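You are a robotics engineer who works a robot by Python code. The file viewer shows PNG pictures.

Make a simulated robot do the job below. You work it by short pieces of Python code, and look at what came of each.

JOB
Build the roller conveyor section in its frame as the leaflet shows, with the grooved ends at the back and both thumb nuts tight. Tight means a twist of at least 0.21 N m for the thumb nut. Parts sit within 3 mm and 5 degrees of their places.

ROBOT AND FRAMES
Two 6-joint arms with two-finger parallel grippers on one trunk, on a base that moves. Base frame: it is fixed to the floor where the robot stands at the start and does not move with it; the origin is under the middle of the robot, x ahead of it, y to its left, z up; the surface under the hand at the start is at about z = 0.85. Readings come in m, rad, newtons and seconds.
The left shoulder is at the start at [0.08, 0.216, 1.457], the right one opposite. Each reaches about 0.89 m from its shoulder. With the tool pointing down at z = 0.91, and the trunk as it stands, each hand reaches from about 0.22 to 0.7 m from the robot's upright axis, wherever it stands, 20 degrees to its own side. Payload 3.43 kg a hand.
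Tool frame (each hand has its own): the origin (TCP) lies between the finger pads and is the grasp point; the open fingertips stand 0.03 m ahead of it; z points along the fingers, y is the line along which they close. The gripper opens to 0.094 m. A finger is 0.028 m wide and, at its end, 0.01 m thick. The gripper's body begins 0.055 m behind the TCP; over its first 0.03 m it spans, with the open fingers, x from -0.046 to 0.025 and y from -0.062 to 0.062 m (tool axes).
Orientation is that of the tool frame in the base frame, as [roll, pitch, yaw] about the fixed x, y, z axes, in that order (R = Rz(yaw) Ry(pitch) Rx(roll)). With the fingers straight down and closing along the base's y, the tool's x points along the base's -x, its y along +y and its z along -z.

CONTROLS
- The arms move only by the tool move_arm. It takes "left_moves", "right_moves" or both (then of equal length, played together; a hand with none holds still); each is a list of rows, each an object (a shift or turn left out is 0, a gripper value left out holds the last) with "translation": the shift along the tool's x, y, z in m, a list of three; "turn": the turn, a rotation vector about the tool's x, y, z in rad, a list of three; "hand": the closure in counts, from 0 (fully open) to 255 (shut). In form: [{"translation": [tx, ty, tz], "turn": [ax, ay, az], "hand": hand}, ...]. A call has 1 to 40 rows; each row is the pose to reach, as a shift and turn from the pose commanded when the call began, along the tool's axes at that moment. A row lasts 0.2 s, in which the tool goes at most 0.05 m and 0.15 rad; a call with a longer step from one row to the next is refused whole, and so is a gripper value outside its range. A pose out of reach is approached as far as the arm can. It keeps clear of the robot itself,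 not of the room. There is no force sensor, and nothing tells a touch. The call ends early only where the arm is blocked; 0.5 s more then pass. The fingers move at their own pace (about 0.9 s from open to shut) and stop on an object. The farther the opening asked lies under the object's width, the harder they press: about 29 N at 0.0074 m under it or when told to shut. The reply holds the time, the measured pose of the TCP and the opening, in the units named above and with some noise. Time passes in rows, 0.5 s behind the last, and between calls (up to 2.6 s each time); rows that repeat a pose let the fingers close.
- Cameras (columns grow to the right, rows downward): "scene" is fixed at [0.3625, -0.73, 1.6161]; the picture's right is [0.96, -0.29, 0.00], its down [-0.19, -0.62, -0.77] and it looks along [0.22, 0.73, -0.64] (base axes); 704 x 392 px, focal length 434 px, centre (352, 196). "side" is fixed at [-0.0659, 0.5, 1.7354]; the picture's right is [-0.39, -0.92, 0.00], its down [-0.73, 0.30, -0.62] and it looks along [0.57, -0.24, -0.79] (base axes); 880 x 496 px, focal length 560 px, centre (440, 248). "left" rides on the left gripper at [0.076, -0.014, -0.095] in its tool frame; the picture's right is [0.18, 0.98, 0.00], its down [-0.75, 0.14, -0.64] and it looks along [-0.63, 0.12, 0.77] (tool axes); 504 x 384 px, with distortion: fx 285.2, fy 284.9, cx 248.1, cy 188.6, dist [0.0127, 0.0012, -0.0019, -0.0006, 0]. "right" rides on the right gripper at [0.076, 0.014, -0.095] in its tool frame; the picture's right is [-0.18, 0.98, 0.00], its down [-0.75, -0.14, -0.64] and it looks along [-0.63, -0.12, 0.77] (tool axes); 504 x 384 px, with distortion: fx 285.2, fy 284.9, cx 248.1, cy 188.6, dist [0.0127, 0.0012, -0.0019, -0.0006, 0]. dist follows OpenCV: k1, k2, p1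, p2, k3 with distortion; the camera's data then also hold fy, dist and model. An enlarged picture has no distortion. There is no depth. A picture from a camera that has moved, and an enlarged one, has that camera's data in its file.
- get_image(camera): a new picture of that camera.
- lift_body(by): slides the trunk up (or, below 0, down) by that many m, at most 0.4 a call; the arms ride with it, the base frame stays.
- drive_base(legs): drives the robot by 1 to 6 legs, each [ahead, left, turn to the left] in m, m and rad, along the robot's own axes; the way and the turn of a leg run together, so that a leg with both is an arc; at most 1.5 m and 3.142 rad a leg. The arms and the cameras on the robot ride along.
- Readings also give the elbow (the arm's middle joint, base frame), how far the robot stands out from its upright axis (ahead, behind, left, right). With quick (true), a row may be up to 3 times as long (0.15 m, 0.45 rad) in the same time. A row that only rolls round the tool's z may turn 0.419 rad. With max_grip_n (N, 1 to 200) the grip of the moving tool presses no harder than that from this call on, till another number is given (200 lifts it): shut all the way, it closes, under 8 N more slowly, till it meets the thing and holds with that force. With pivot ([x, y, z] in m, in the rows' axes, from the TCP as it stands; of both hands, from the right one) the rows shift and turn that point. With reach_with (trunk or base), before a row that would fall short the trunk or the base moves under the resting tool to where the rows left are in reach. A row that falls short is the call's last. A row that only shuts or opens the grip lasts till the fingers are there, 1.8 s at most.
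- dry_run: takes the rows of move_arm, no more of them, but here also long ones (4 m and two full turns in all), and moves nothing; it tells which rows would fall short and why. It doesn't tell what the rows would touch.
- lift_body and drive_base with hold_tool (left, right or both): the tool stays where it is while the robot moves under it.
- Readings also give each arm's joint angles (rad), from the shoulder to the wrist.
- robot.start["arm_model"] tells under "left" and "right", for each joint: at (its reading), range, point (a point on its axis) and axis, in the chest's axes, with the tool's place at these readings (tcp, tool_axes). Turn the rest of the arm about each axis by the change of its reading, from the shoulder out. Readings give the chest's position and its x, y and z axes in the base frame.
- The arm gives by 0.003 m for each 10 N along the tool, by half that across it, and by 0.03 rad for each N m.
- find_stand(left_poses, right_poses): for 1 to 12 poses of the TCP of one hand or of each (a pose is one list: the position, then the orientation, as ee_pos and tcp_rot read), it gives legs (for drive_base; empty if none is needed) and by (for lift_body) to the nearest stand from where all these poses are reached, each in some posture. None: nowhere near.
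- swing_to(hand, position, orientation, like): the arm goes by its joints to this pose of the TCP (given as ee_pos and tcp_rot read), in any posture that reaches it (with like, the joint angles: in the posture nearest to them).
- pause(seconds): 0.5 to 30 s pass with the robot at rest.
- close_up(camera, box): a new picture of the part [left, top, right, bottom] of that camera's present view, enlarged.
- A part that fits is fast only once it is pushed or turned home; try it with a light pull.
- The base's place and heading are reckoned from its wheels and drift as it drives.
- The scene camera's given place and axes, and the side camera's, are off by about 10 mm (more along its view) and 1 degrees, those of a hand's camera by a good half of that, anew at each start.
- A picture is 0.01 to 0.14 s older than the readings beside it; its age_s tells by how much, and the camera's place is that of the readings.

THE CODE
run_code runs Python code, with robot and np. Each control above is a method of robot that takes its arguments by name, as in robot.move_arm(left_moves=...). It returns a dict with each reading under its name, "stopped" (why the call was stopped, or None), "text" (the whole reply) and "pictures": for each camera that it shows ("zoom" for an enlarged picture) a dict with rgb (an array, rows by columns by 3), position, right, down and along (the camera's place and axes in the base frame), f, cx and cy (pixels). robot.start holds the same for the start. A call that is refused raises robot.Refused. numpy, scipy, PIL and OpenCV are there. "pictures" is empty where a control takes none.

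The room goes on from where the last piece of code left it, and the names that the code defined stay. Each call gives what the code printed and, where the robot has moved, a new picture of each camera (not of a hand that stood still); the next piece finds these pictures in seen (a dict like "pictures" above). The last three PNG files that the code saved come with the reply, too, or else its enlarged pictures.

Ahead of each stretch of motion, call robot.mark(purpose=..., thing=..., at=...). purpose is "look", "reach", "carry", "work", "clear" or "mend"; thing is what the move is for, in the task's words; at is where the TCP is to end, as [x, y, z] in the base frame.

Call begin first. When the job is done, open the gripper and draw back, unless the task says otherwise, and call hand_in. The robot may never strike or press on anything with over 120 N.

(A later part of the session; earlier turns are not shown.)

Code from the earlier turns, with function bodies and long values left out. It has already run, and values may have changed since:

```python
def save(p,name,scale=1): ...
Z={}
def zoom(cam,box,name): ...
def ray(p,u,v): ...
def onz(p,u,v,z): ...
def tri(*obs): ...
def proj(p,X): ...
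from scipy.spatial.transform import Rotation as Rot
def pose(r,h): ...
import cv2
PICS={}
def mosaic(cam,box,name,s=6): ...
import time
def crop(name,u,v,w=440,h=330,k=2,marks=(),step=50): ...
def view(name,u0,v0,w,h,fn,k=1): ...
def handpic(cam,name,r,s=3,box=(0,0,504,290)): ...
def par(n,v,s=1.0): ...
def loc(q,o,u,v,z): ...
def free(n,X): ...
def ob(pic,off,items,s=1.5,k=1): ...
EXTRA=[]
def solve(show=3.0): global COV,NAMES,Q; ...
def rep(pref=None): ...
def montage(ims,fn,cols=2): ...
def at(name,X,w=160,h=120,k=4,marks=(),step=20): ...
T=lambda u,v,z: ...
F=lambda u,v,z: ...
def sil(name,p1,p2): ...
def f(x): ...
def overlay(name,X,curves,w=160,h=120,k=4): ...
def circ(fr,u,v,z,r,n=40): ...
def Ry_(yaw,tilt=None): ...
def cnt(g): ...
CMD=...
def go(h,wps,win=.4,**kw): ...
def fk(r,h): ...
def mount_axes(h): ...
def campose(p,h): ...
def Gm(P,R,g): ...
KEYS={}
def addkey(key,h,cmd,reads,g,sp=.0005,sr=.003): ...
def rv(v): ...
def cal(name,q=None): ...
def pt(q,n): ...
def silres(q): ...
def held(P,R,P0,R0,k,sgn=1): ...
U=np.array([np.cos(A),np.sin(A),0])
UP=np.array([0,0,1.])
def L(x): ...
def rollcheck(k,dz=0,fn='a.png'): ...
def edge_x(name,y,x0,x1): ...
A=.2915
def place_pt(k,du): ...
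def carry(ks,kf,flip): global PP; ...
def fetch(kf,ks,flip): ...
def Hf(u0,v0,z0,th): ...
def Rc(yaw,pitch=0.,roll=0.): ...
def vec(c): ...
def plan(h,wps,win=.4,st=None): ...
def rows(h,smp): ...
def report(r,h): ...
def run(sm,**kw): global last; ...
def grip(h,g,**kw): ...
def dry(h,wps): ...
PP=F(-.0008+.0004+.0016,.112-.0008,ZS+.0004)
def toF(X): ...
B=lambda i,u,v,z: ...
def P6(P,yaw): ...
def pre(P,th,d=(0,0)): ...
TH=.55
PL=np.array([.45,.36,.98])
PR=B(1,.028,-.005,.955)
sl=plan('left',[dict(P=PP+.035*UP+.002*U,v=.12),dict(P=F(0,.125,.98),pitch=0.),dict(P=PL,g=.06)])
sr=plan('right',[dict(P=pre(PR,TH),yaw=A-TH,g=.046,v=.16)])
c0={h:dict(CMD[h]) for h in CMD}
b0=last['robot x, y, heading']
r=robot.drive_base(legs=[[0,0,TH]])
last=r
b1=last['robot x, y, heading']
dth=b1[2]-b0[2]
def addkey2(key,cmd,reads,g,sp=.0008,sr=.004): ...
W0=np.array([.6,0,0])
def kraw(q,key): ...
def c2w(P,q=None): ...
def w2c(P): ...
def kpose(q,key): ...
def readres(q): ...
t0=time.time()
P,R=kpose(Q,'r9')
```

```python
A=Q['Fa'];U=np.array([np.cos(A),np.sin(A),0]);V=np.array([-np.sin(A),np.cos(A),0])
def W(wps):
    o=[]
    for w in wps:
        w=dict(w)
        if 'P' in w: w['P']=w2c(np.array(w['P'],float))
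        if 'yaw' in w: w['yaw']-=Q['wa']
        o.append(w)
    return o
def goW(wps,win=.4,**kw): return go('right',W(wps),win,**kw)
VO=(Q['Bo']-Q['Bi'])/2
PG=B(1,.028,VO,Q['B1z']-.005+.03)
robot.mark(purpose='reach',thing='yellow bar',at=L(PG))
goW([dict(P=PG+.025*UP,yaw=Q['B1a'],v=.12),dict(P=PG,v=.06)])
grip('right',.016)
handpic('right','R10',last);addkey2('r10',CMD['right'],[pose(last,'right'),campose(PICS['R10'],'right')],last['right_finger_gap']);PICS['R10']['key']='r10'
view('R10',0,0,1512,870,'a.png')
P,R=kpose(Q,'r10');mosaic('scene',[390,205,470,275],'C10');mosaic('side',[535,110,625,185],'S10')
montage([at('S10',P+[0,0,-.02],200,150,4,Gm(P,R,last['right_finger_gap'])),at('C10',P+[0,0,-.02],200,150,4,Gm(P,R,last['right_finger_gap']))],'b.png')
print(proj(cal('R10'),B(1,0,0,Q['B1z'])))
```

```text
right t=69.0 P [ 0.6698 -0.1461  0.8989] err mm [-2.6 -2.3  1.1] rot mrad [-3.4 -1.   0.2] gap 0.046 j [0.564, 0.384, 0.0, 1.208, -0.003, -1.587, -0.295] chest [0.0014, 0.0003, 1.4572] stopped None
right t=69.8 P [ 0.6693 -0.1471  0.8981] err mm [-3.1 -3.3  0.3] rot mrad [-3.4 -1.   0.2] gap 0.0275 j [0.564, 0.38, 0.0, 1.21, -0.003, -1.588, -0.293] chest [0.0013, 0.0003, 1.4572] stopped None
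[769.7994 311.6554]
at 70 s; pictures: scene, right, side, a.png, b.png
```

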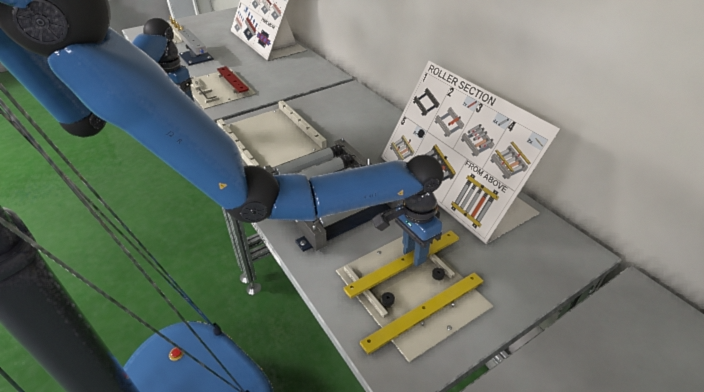

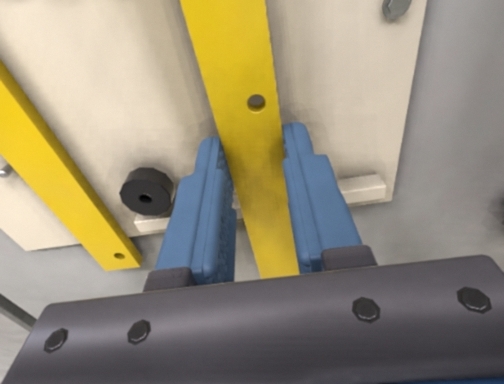

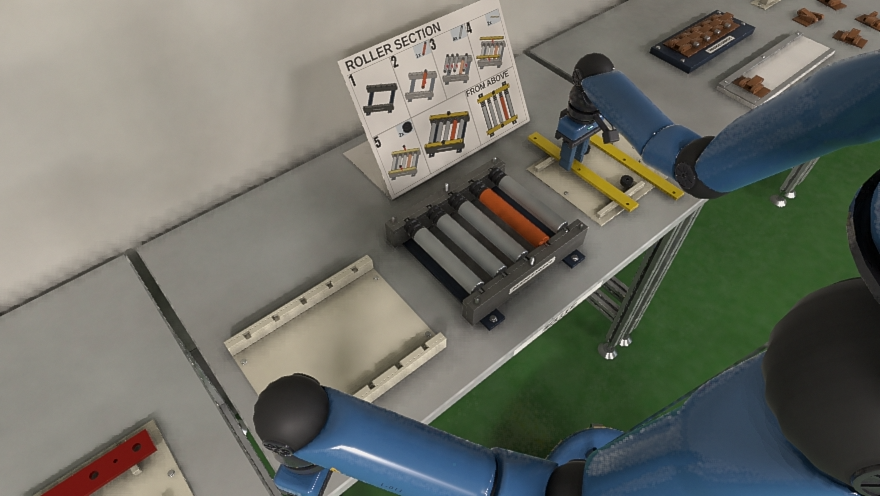

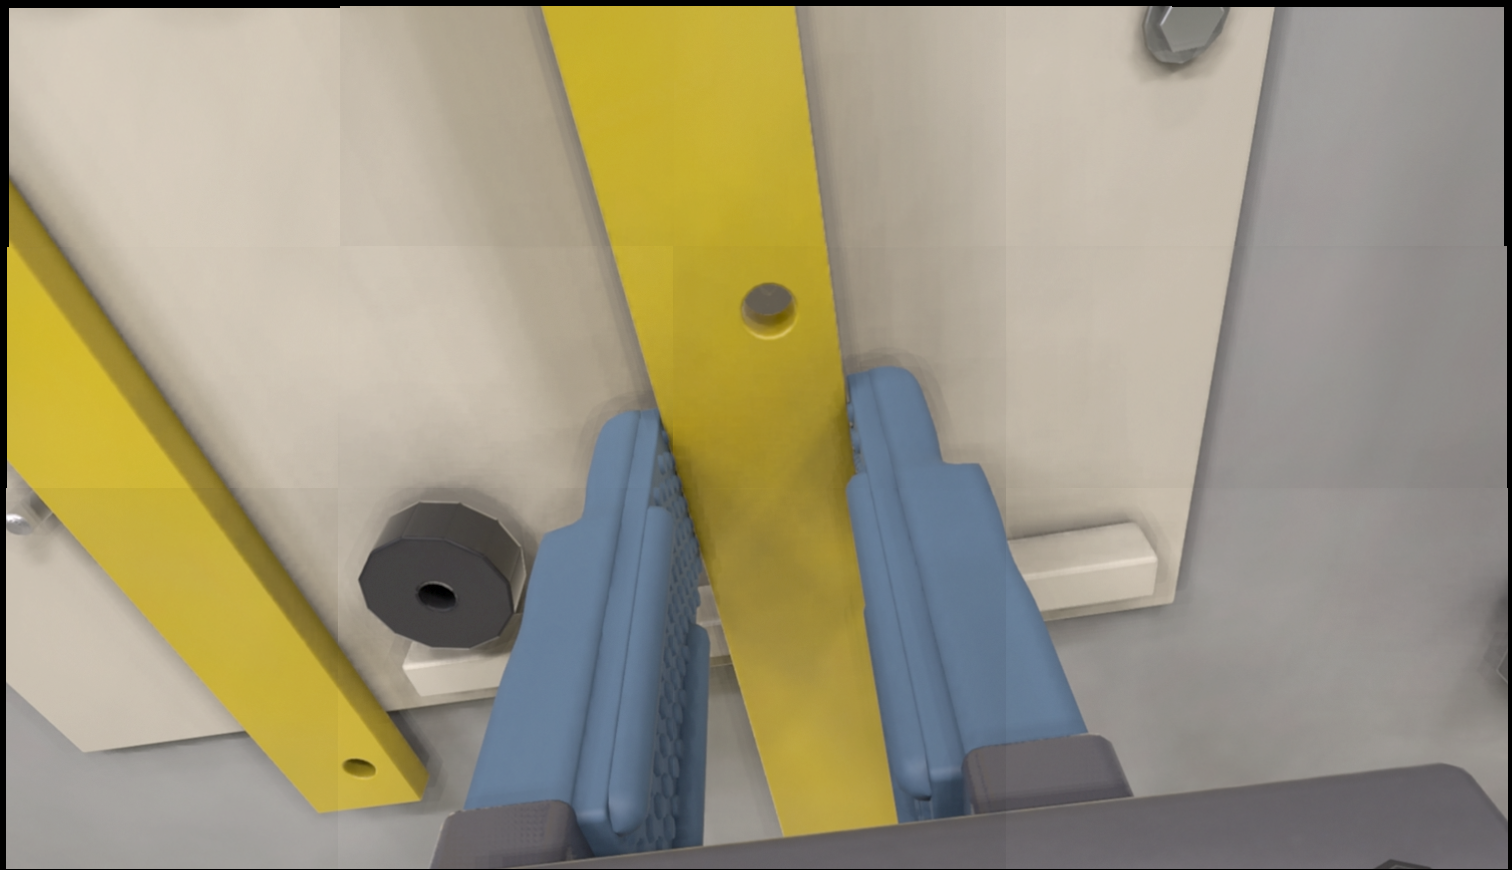

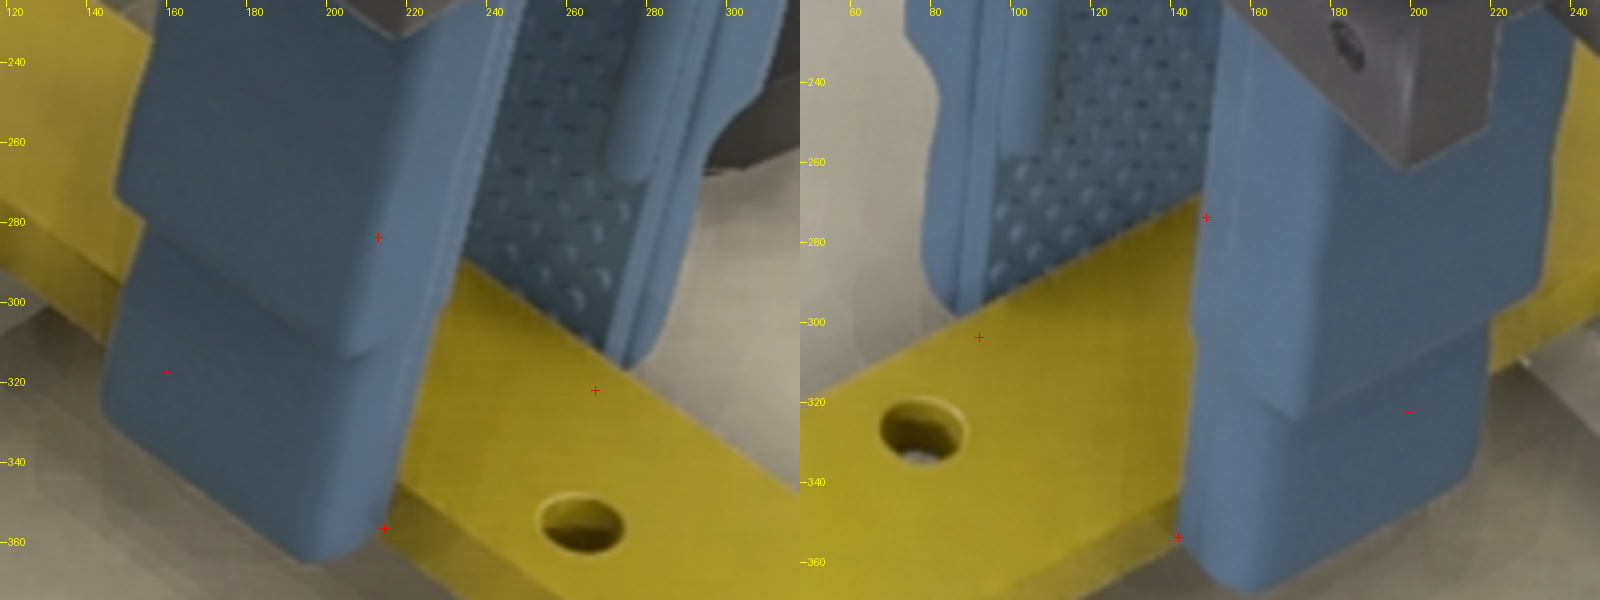

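```python
ZB=Q['Fz']+.033
PP=F(Q['FHp']+VO,-.028,ZB)
robot.mark(purpose='carry',thing='yellow bar',at=L(PP))
goW([dict(P=PG+.025*UP,v=.1),dict(P=PG+.07*UP+.01*V,yaw=A-.08),dict(P=PG+.095*UP+.05*V+.01*U,yaw=A-.3),dict(P=PP+.05*UP-.02*V,yaw=A-np.pi/2+.08),dict(P=PP+.038*UP,yaw=A-np.pi/2,v=.1),dict(P=PP+.022*UP,v=.05)])
def rkey(n):
    handpic('right',n,last);addkey2(n.lower(),CMD['right'],[pose(last,'right'),campose(PICS[n],'right')],last['right_finger_gap']);PICS[n]['key']=n.lower()
rkey('R11');mosaic('side',[375,125,530,250],'S11');mosaic('scene',[310,110,440,215],'C11')
view('R11',0,0,1512,870,'a.png');view('S11',0,0,930,750,'b.png');view('C11',0,0,780,630,'c.png',1.5)
```

```text
right t=73.6 P [0.6685 0.1342 0.9641] err mm [-2.4 -1.5 -0.5] rot mrad [-6.  -4.5 -1.2] gap 0.0275 j [0.038, 0.614, 0.0, 1.033, -0.007, -1.648, 1.799] chest [0.0015, 0.0004, 1.4572] stopped None
at 74 s; pictures: scene, right, side, a.png, b.png, c.png
```

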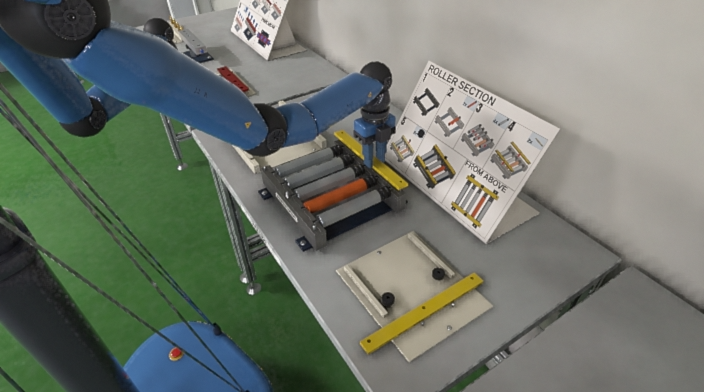

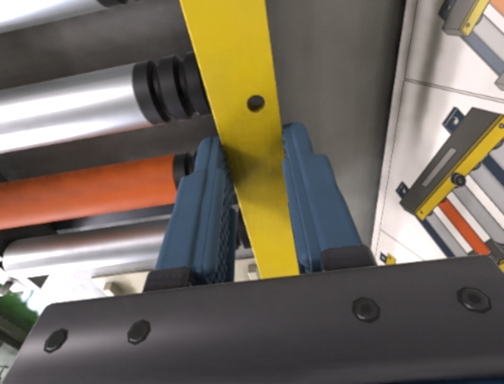

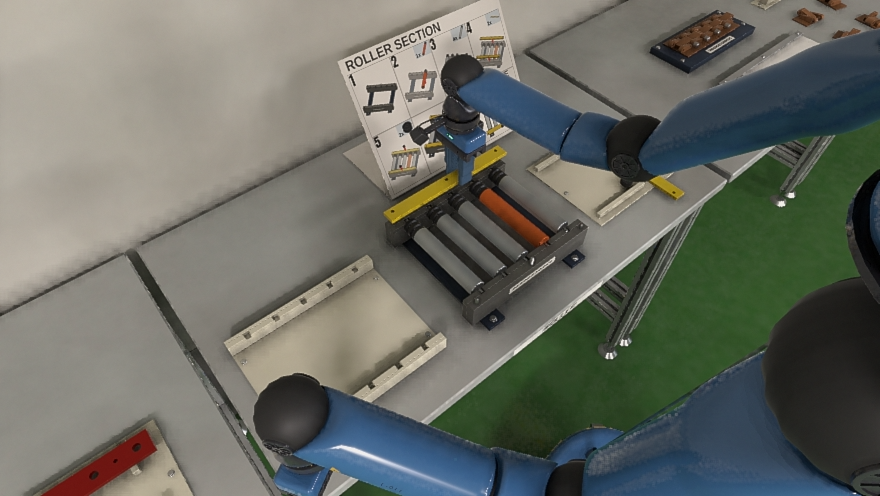

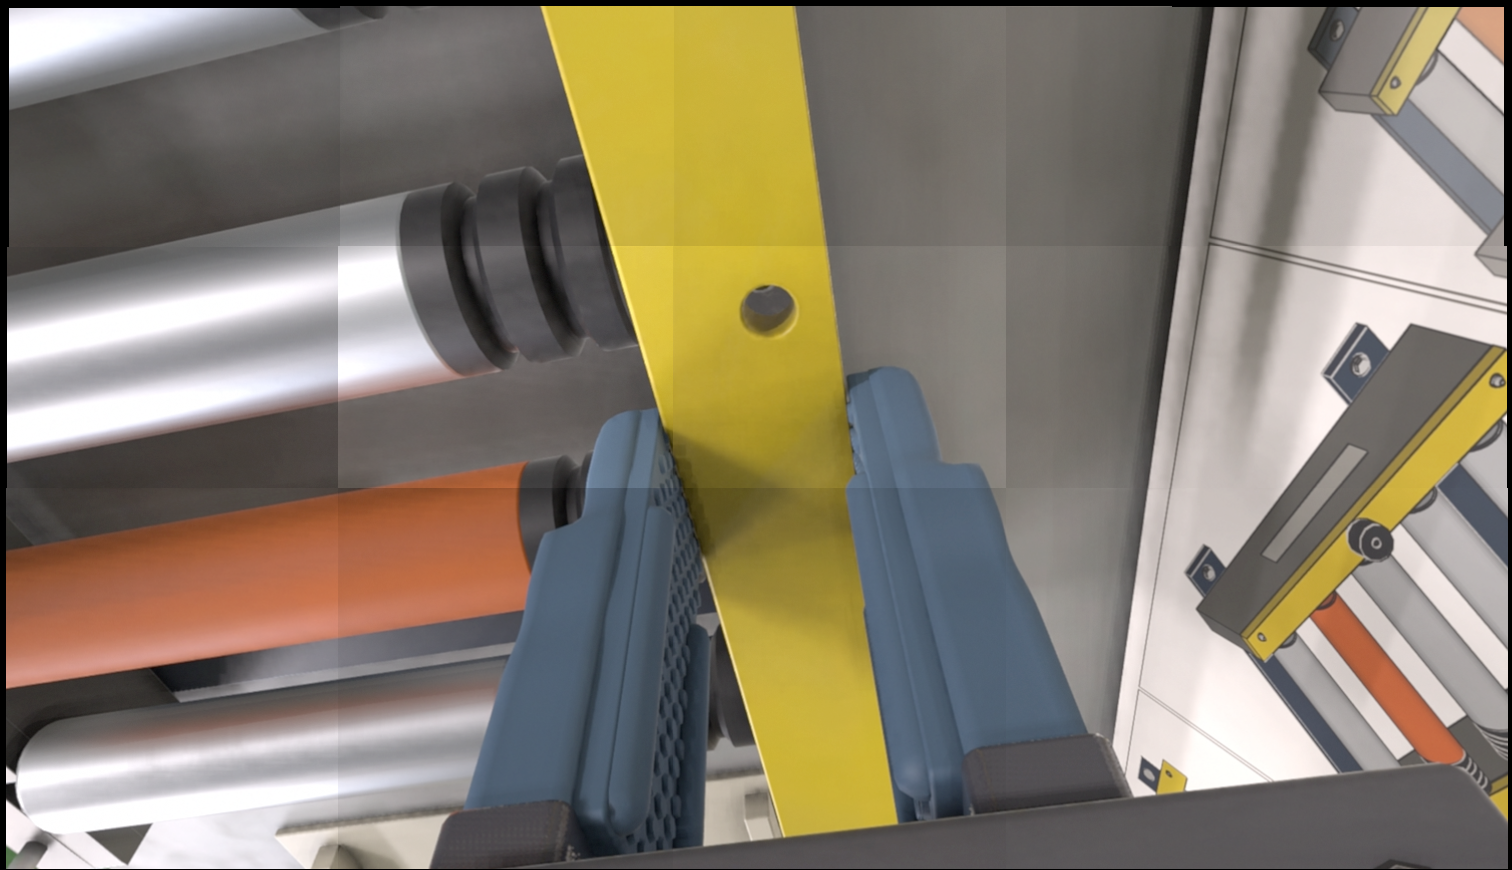

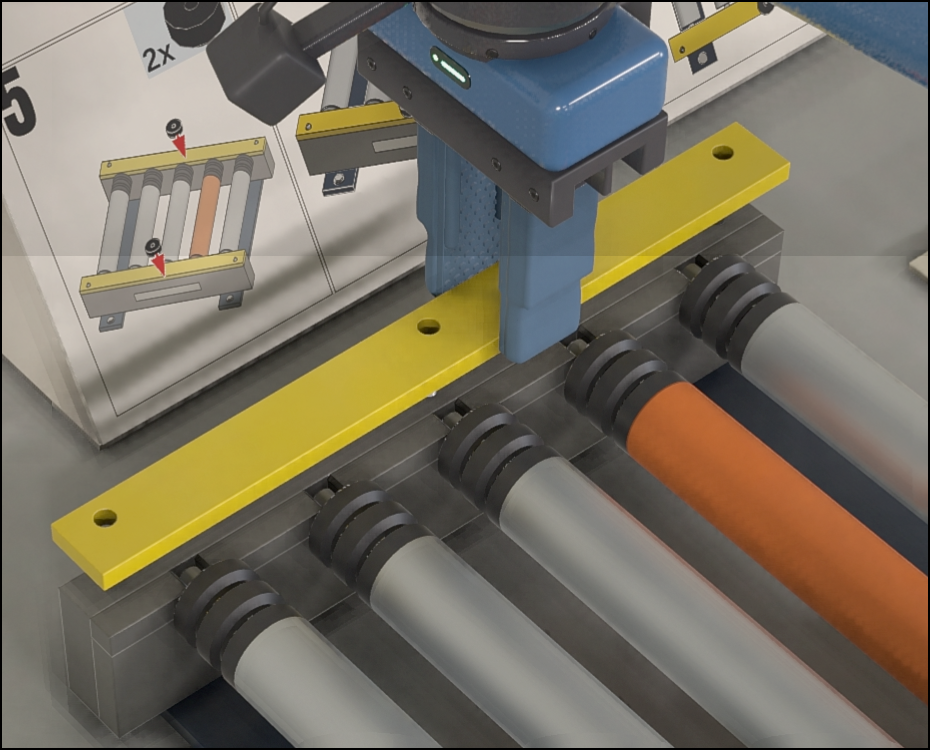

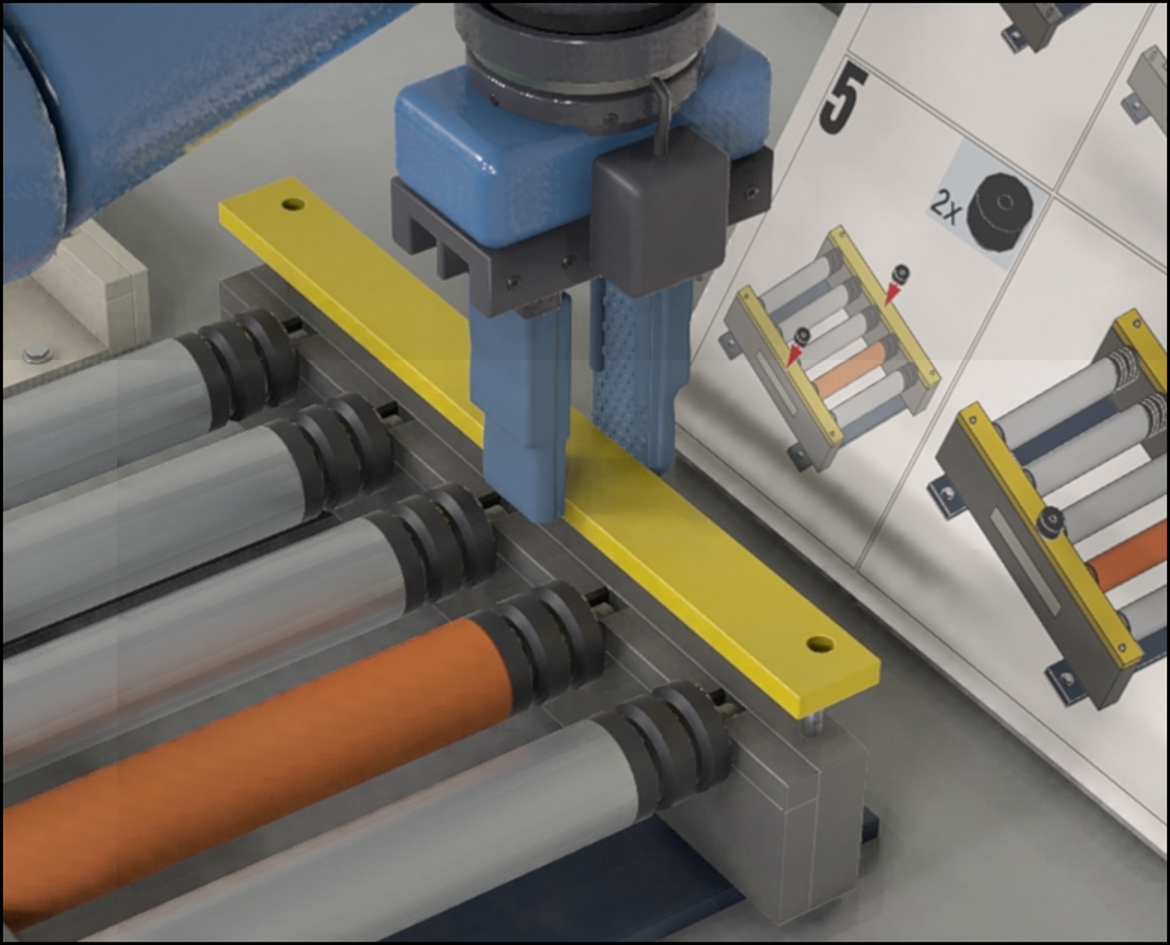

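```python
def holec(name,u,v,r=20,th=.86):
    a=PICS[name]['rgb'][int(v)-r:int(v)+r+1,int(u)-r:int(u)+r+1].astype(float)[...,:2].mean(2)
    bg=np.percentile(a,70);m=(a<th*bg).astype(np.uint8)
    n,lab,st,ce=cv2.connectedComponentsWithStats(m)
    i=min(range(1,n),key=lambda i:np.hypot(*(ce[i]-r))+(1e3 if st[i,4]<20 else 0))
    c=max(cv2.findContours((lab==i).astype(np.uint8),cv2.RETR_EXTERNAL,cv2.CHAIN_APPROX_NONE)[0],key=len)
    hm=np.zeros_like(m);cv2.fillConvexPoly(hm,cv2.convexHull(c),1);yy,xx=np.nonzero(hm)
    return xx.mean()+int(u)-r,yy.mean()+int(v)-r
def barpose(sn,cn,sg,dz):
    out=[]
    for k in (1,0,-1):
        X=F(sg*Q['FHp'],k*Q['FWp'],Q['Fz']+.008+dz);o=[]
        for n in (sn,cn):
            c=cal(n);u,v=proj(c,X)
            try:
                h=holec(n,u,v,17)
                if np.hypot(h[0]-u,h[1]-v)<9: o.append((c,*h))
            except Exception as e: pass
        if len(o)==2: Y,e=tri(*o)
        elif len(o)==1: Y,e=onz(*o[0],X[2]),o[0][0]['cam']
        else: print(k,'none');continue
        print(k,((toF(Y)-toF(X))*1000).round(1),e,[(round(a[1],1),round(a[2],1)) for a in o])
barpose('S11','C11',1,.022)
X=F(Q['FHp'],0,Q['Fz']+Q['Fstud'])
zoom('right',[236,84,276,124],'z');p=Z['z'];p['cam']='right';p['key']='r11';PICS['z']=p
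ring=lambda X,r,n=24:[X+r*np.array([np.cos(t),np.sin(t),0]) for t in np.linspace(0,2*np.pi,n,endpoint=False)]
overlay('z',X+.008*UP,[ring(X,.0025),ring(X+.012*UP,.004)],400,380,2).save('a.png')
```

```text
1 [ 0.4 -0.4 -0.6] [0.0001, 0.0001] [(np.float64(105.0), np.float64(518.1)), (np.float64(194.8), np.float64(136.0))]
0 [ 2.2 -1.1 -0.7] [0.0007, 0.0007] [(np.float64(428.6), np.float64(326.4)), (np.float64(362.5), np.float64(271.0))]
-1 [ 0.7 -0.3  0.4] [0.0001, 0.0001] [(np.float64(722.7), np.float64(152.5)), (np.float64(546.2), np.float64(429.4))]
at 74 s; pictures: z.png, a.png
```

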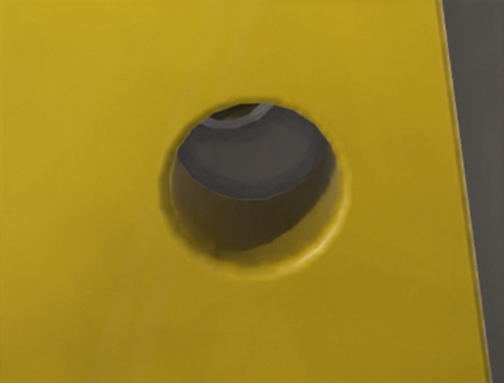

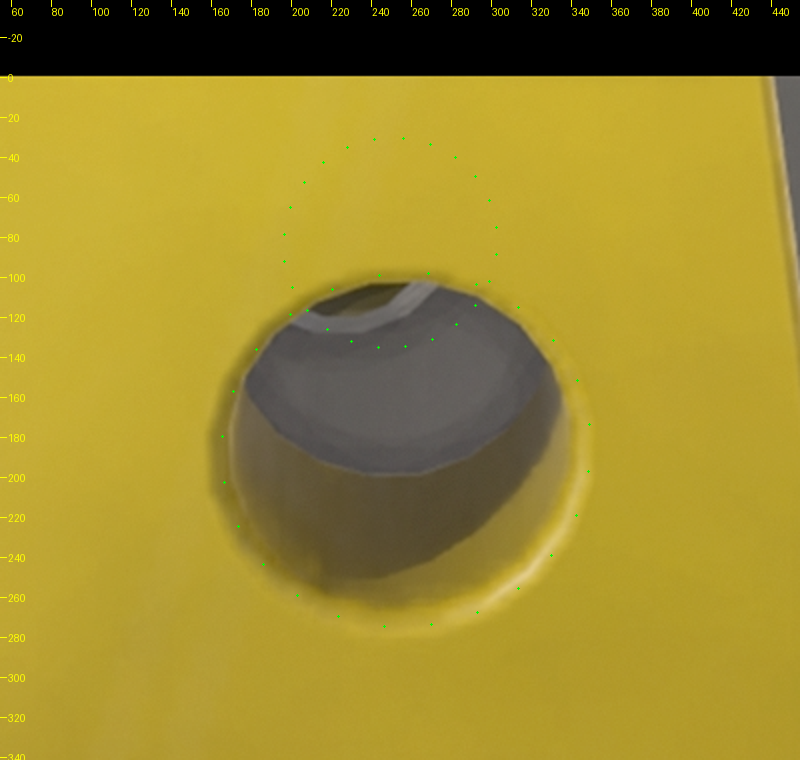

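```python
PP=PP-.0009*U+.0004*V
goW([dict(P=PP+.0205*UP,t=.3),dict(P=PP+.0135*UP,v=.02)])
mosaic('side',[375,125,530,250],'S12');mosaic('scene',[310,110,440,215],'C12')
barpose('S12','C12',1,.0135)
zoom('right',[236,84,276,124],'z')
```

```text
right t=75.1 P [0.6674 0.133  0.9553] err mm [-2.6 -2.8 -0.8] rot mrad [-6.  -4.5 -1.2] gap 0.0275 j [0.037, 0.613, 0.0, 1.014, -0.007, -1.625, 1.801] chest [0.0017, 0.0004, 1.4572] stopped None
1 [-0.6  0.3  0. ] [0.0001, 0.0001] [(np.float64(106.9), np.float64(537.5)), (np.float64(192.6), np.float64(150.4))]
0 [ 1.7 -0.9 -0.9] [0.0008, 0.0008] [(np.float64(428.7), np.float64(346.1)), (np.float64(361.3), np.float64(287.2))]
-1 [-0.3  0.4  1. ] [0.0001, 0.0001] [(np.float64(721.4), np.float64(171.9)), (np.float64(542.2), np.float64(444.4))]
at 75 s; pictures: scene, right, side, z.png
```

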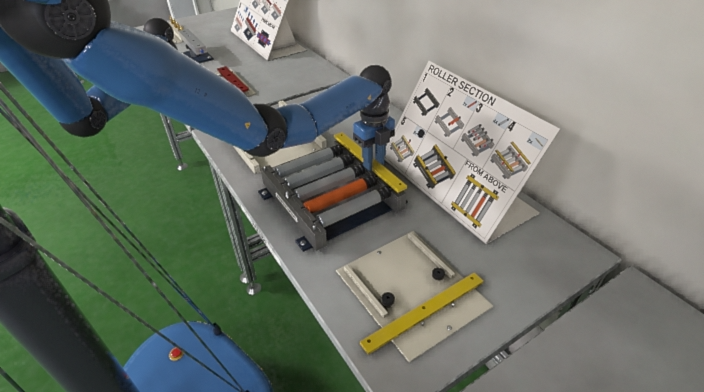

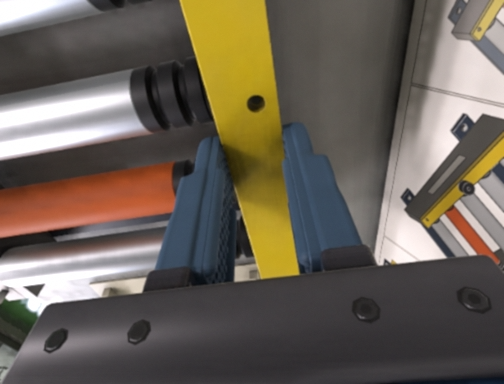

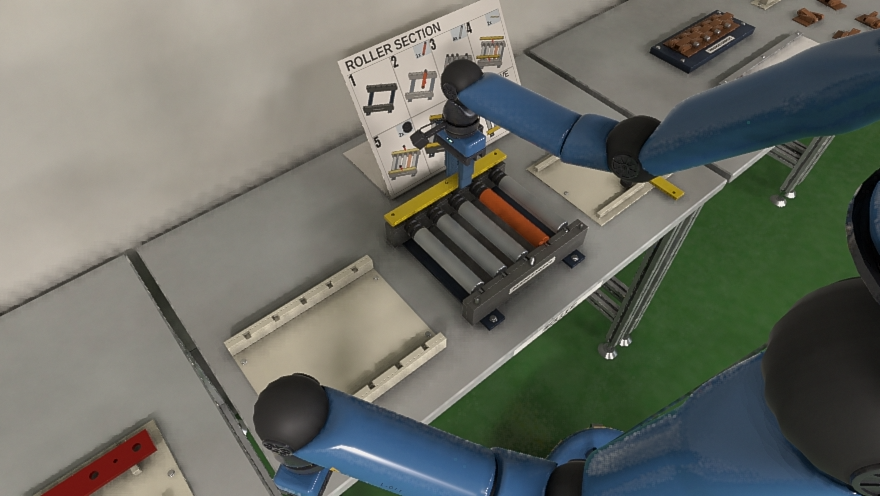

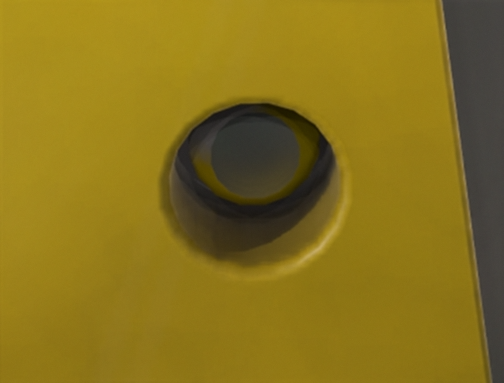

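```python
goW([dict(P=PP+.0005*UP,v=.025)])
mosaic('side',[375,125,530,250],'S12');mosaic('scene',[310,110,440,215],'C12')
view('S12',0,0,930,750,'b.png');view('C12',0,0,780,630,'c.png',1.5)
```

```text
right t=76.3 P [0.6692 0.1335 0.9428] err mm [-0.8 -2.3 -0.3] rot mrad [-6.  -4.5 -1.2] gap 0.0275 j [0.038, 0.62, 0.0, 0.958, -0.007, -1.578, 1.801] chest [0.0016, 0.0004, 1.4572] stopped None
at 76 s; pictures: scene, right, side, b.png, c.png
```

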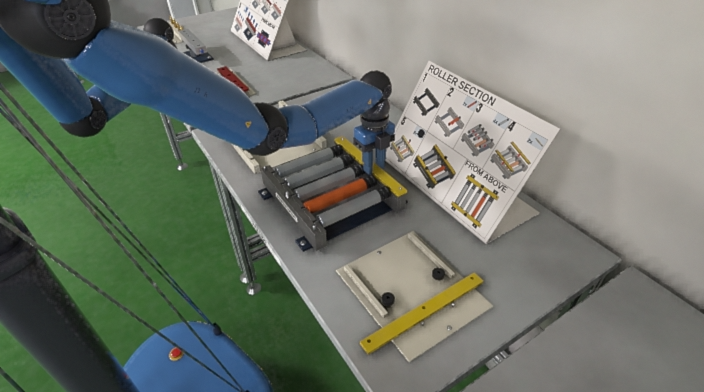

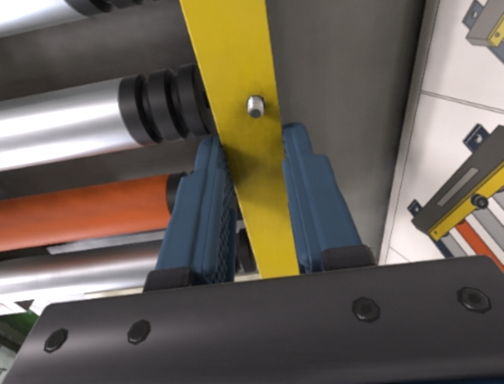

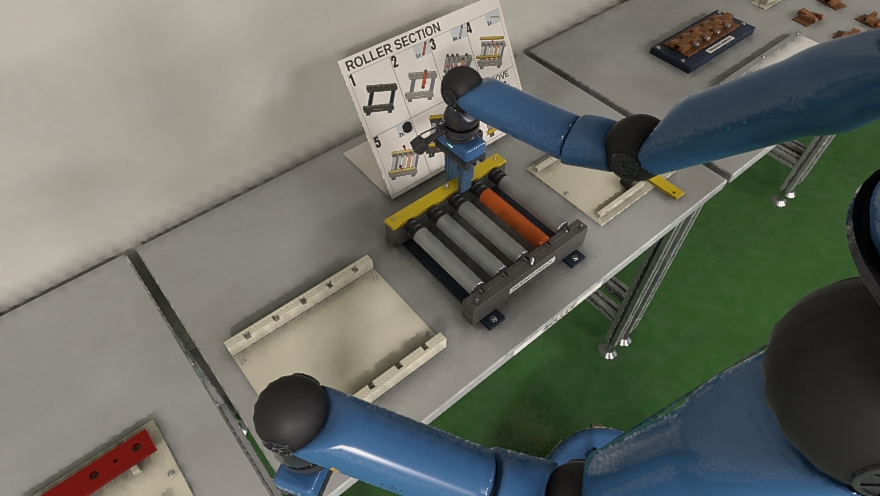

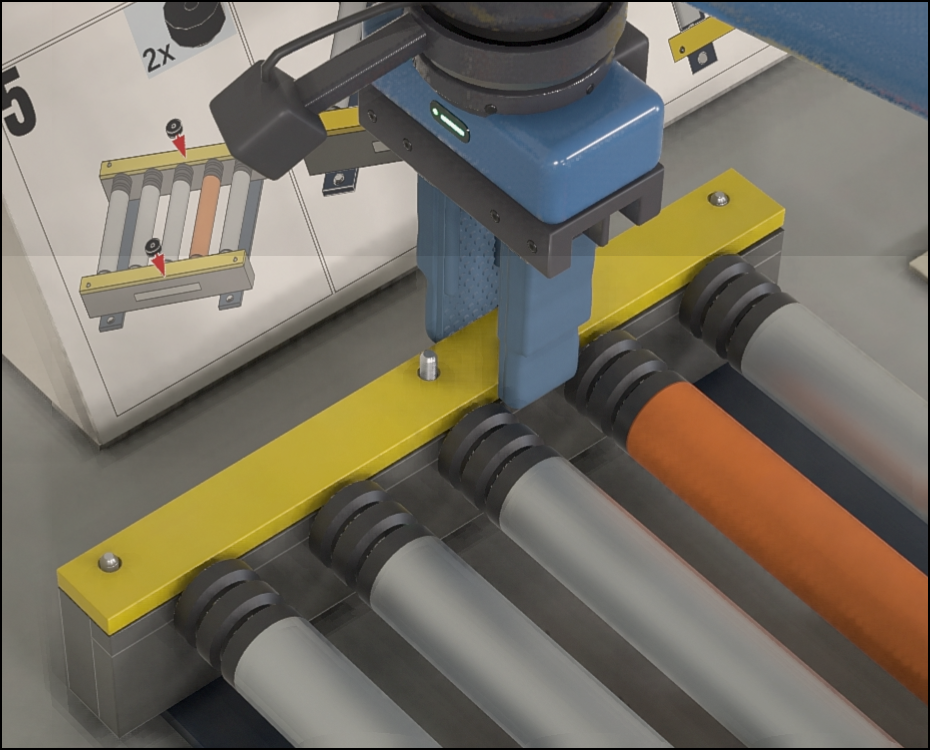

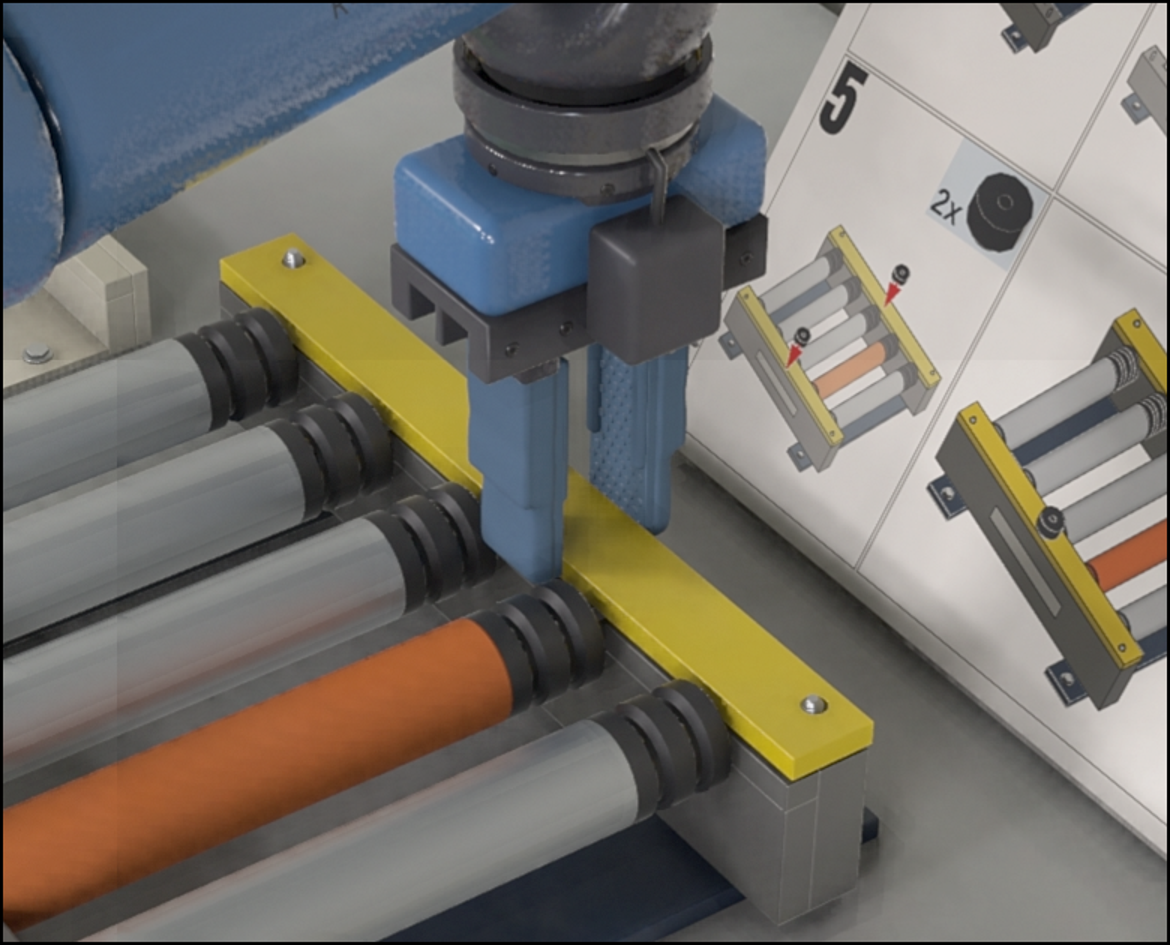

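```python
robot.mark(purpose='clear',thing='yellow bar',at=L(PP+.04*UP))
grip('right',.04)
PG=B(2,.028,VO,Q['B2z']-.005+.03)
PN=F(-Q['FHp']-VO,.028,ZB)
robot.mark(purpose='reach',thing='yellow bar',at=L(PG))
goW([dict(P=PP+.025*UP,v=.12),dict(P=PP+.045*UP-.02*V,yaw=A-np.pi/2+.1),dict(P=PG+.07*UP+.025*V,yaw=A-.08,g=.046),dict(P=PG+.03*UP,yaw=Q['B2a'],v=.15),dict(P=PG,v=.06)])
rkey('R13');view('R13',0,0,1512,870,'a.png');print(proj(cal('R13'),B(2,0,0,Q['B2z'])))
wp=[dict(P=PG+.025*UP,yaw=A,v=.1),dict(P=PG+.07*UP+.01*V,yaw=A+.08),dict(P=PG+.088*UP+.05*V-.02*U,yaw=A+.3),dict(P=PN+.032*UP-.02*V,yaw=A+np.pi/2-.05),dict(P=PN+.03*UP,yaw=A+np.pi/2,v=.08),dict(P=PN+.022*UP,yaw=A+np.pi/2,v=.04)]
print(robot.dry_run(right_moves=rows('right',plan('right',W(wp))))['text'])
```

```text
right t=77.1 P [0.6675 0.134  0.9433] err mm [-2.5 -1.8  0.2] rot mrad [-6.  -4.5 -1.2] gap 0.0406 j [0.038, 0.62, 0.0, 0.958, -0.007, -1.578, 1.799] chest [-0.0002, 0.0002, 1.457] stopped None
right t=81.2 P [ 0.6672 -0.2675  0.8874] err mm [-2.3 -2.1  1.6] rot mrad [-3.9 -6.4 -0.5] gap 0.0463 j [0.81, 0.428, 0.0, 1.103, -0.002, -1.524, -0.543] chest [0.0003, 0.0001, 1.457] stopped None
[769.7994 311.6554]
every row is in reach
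at 81 s; pictures: scene, right, side, a.png
```

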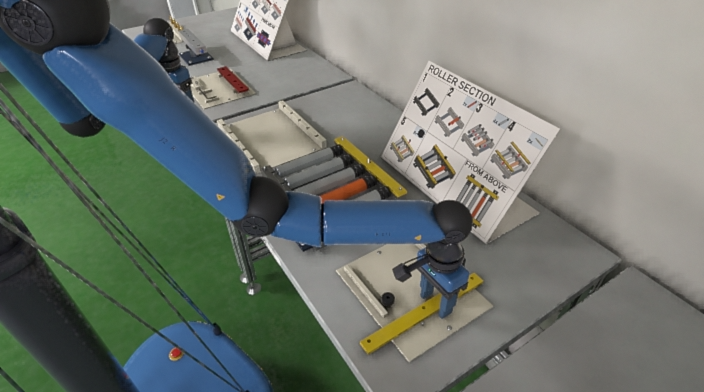

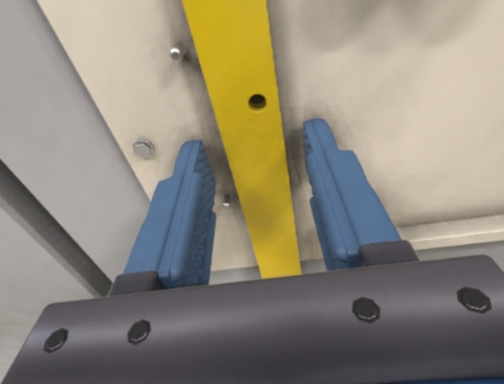

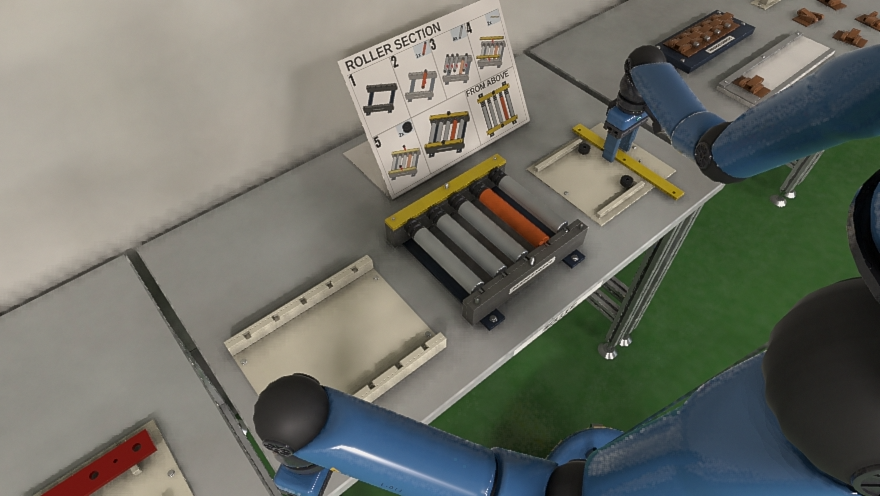

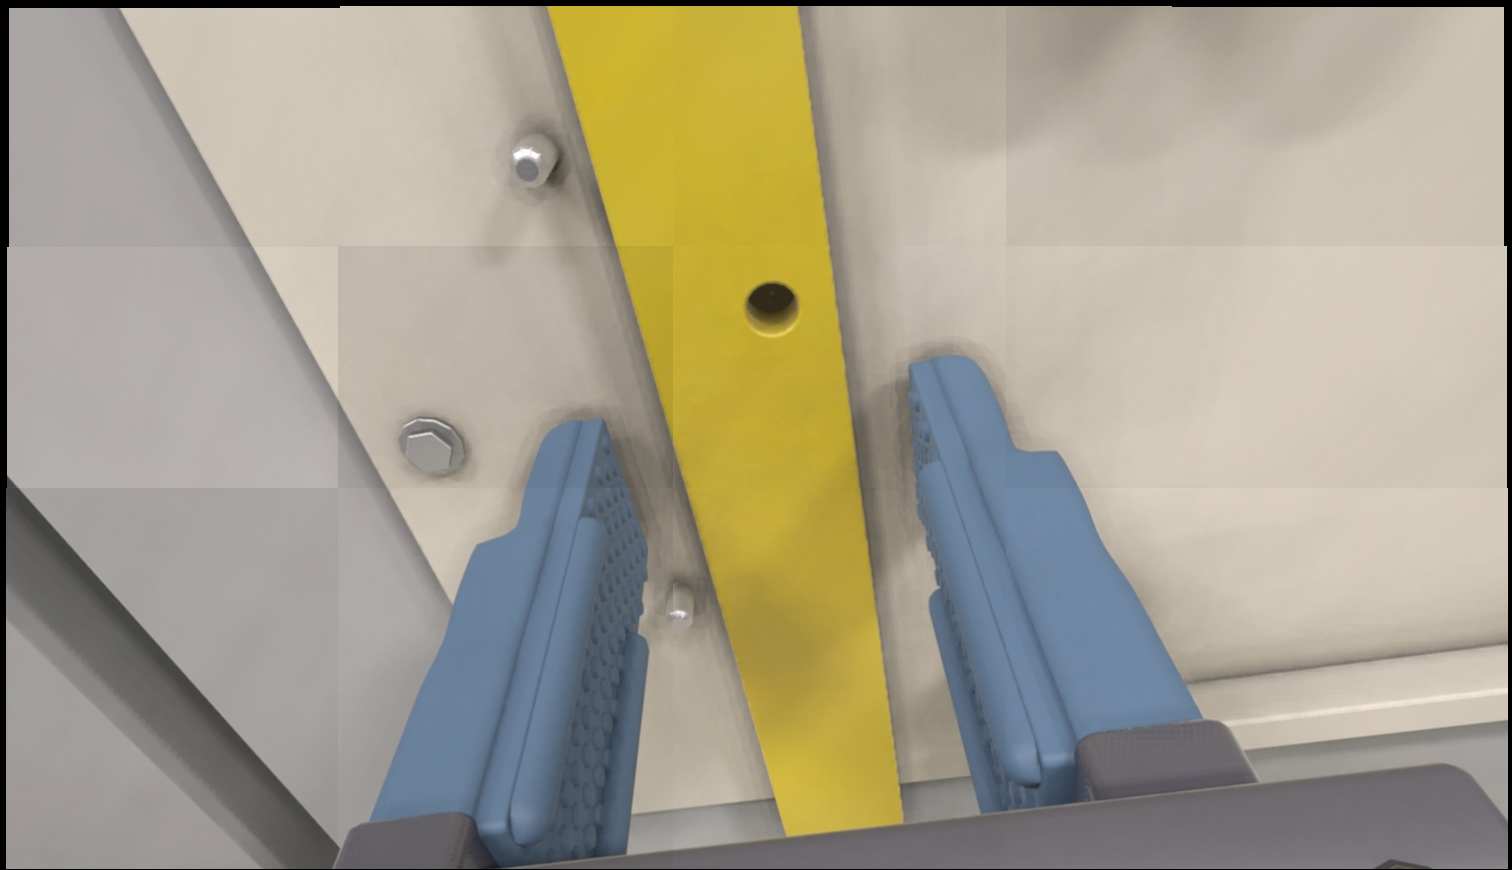

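```python
goW([dict(P=PG-.001*UP,g=.034,t=.2)],win=.2)
grip('right',.016)
robot.mark(purpose='carry',thing='yellow bar',at=L(PN))
goW(wp)
rkey('R14');mosaic('side',[455,195,610,320],'S14');mosaic('scene',[245,155,345,245],'C14')
barpose('S14','C14',-1,.022)
view('S14',0,0,930,750,'b.png');view('C14',0,0,600,540,'c.png',1.5)
zoom('right',[236,84,276,124],'z')
```

```text
right t=82.6 P [ 0.6665 -0.2676  0.8862] err mm [-3.  -2.2  1.4] rot mrad [-3.9 -6.4 -0.5] gap 0.0331 j [0.808, 0.429, 0.0, 1.098, -0.002, -1.52, -0.541] chest [0.0011, -0.0, 1.4562] stopped None
right t=83.2 P [ 0.6665 -0.2676  0.8862] err mm [-3.  -2.2  1.4] rot mrad [-3.9 -6.4 -0.5] gap 0.0276 j [0.808, 0.429, 0.0, 1.096, -0.002, -1.518, -0.541] chest [0.0008, -0.0, 1.4562] stopped None
right t=86.8 P [0.4306 0.1226 0.9631] err mm [-1.4 -1.3 -1.5] rot mrad [-0.6 -5.   2.4] gap 0.0276 j [-0.262, 0.035, 0.0, 1.881, -0.005, -1.913, -1.042] chest [0.0012, 0.0002, 1.4562] stopped None
1 [1.5 0.2 0. ] side [(np.float64(132.9), np.float64(586.8))]
0 [1.6 4.2 0. ] scene [(np.float64(248.9), np.float64(190.8))]
-1 [ 0.9 -1.5  0.9] [0.0003, 0.0003] [(np.float64(772.9), np.float64(132.0)), (np.float64(417.9), np.float64(389.5))]
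at 87 s; pictures: scene, right, side, b.png, c.png, z.png
```

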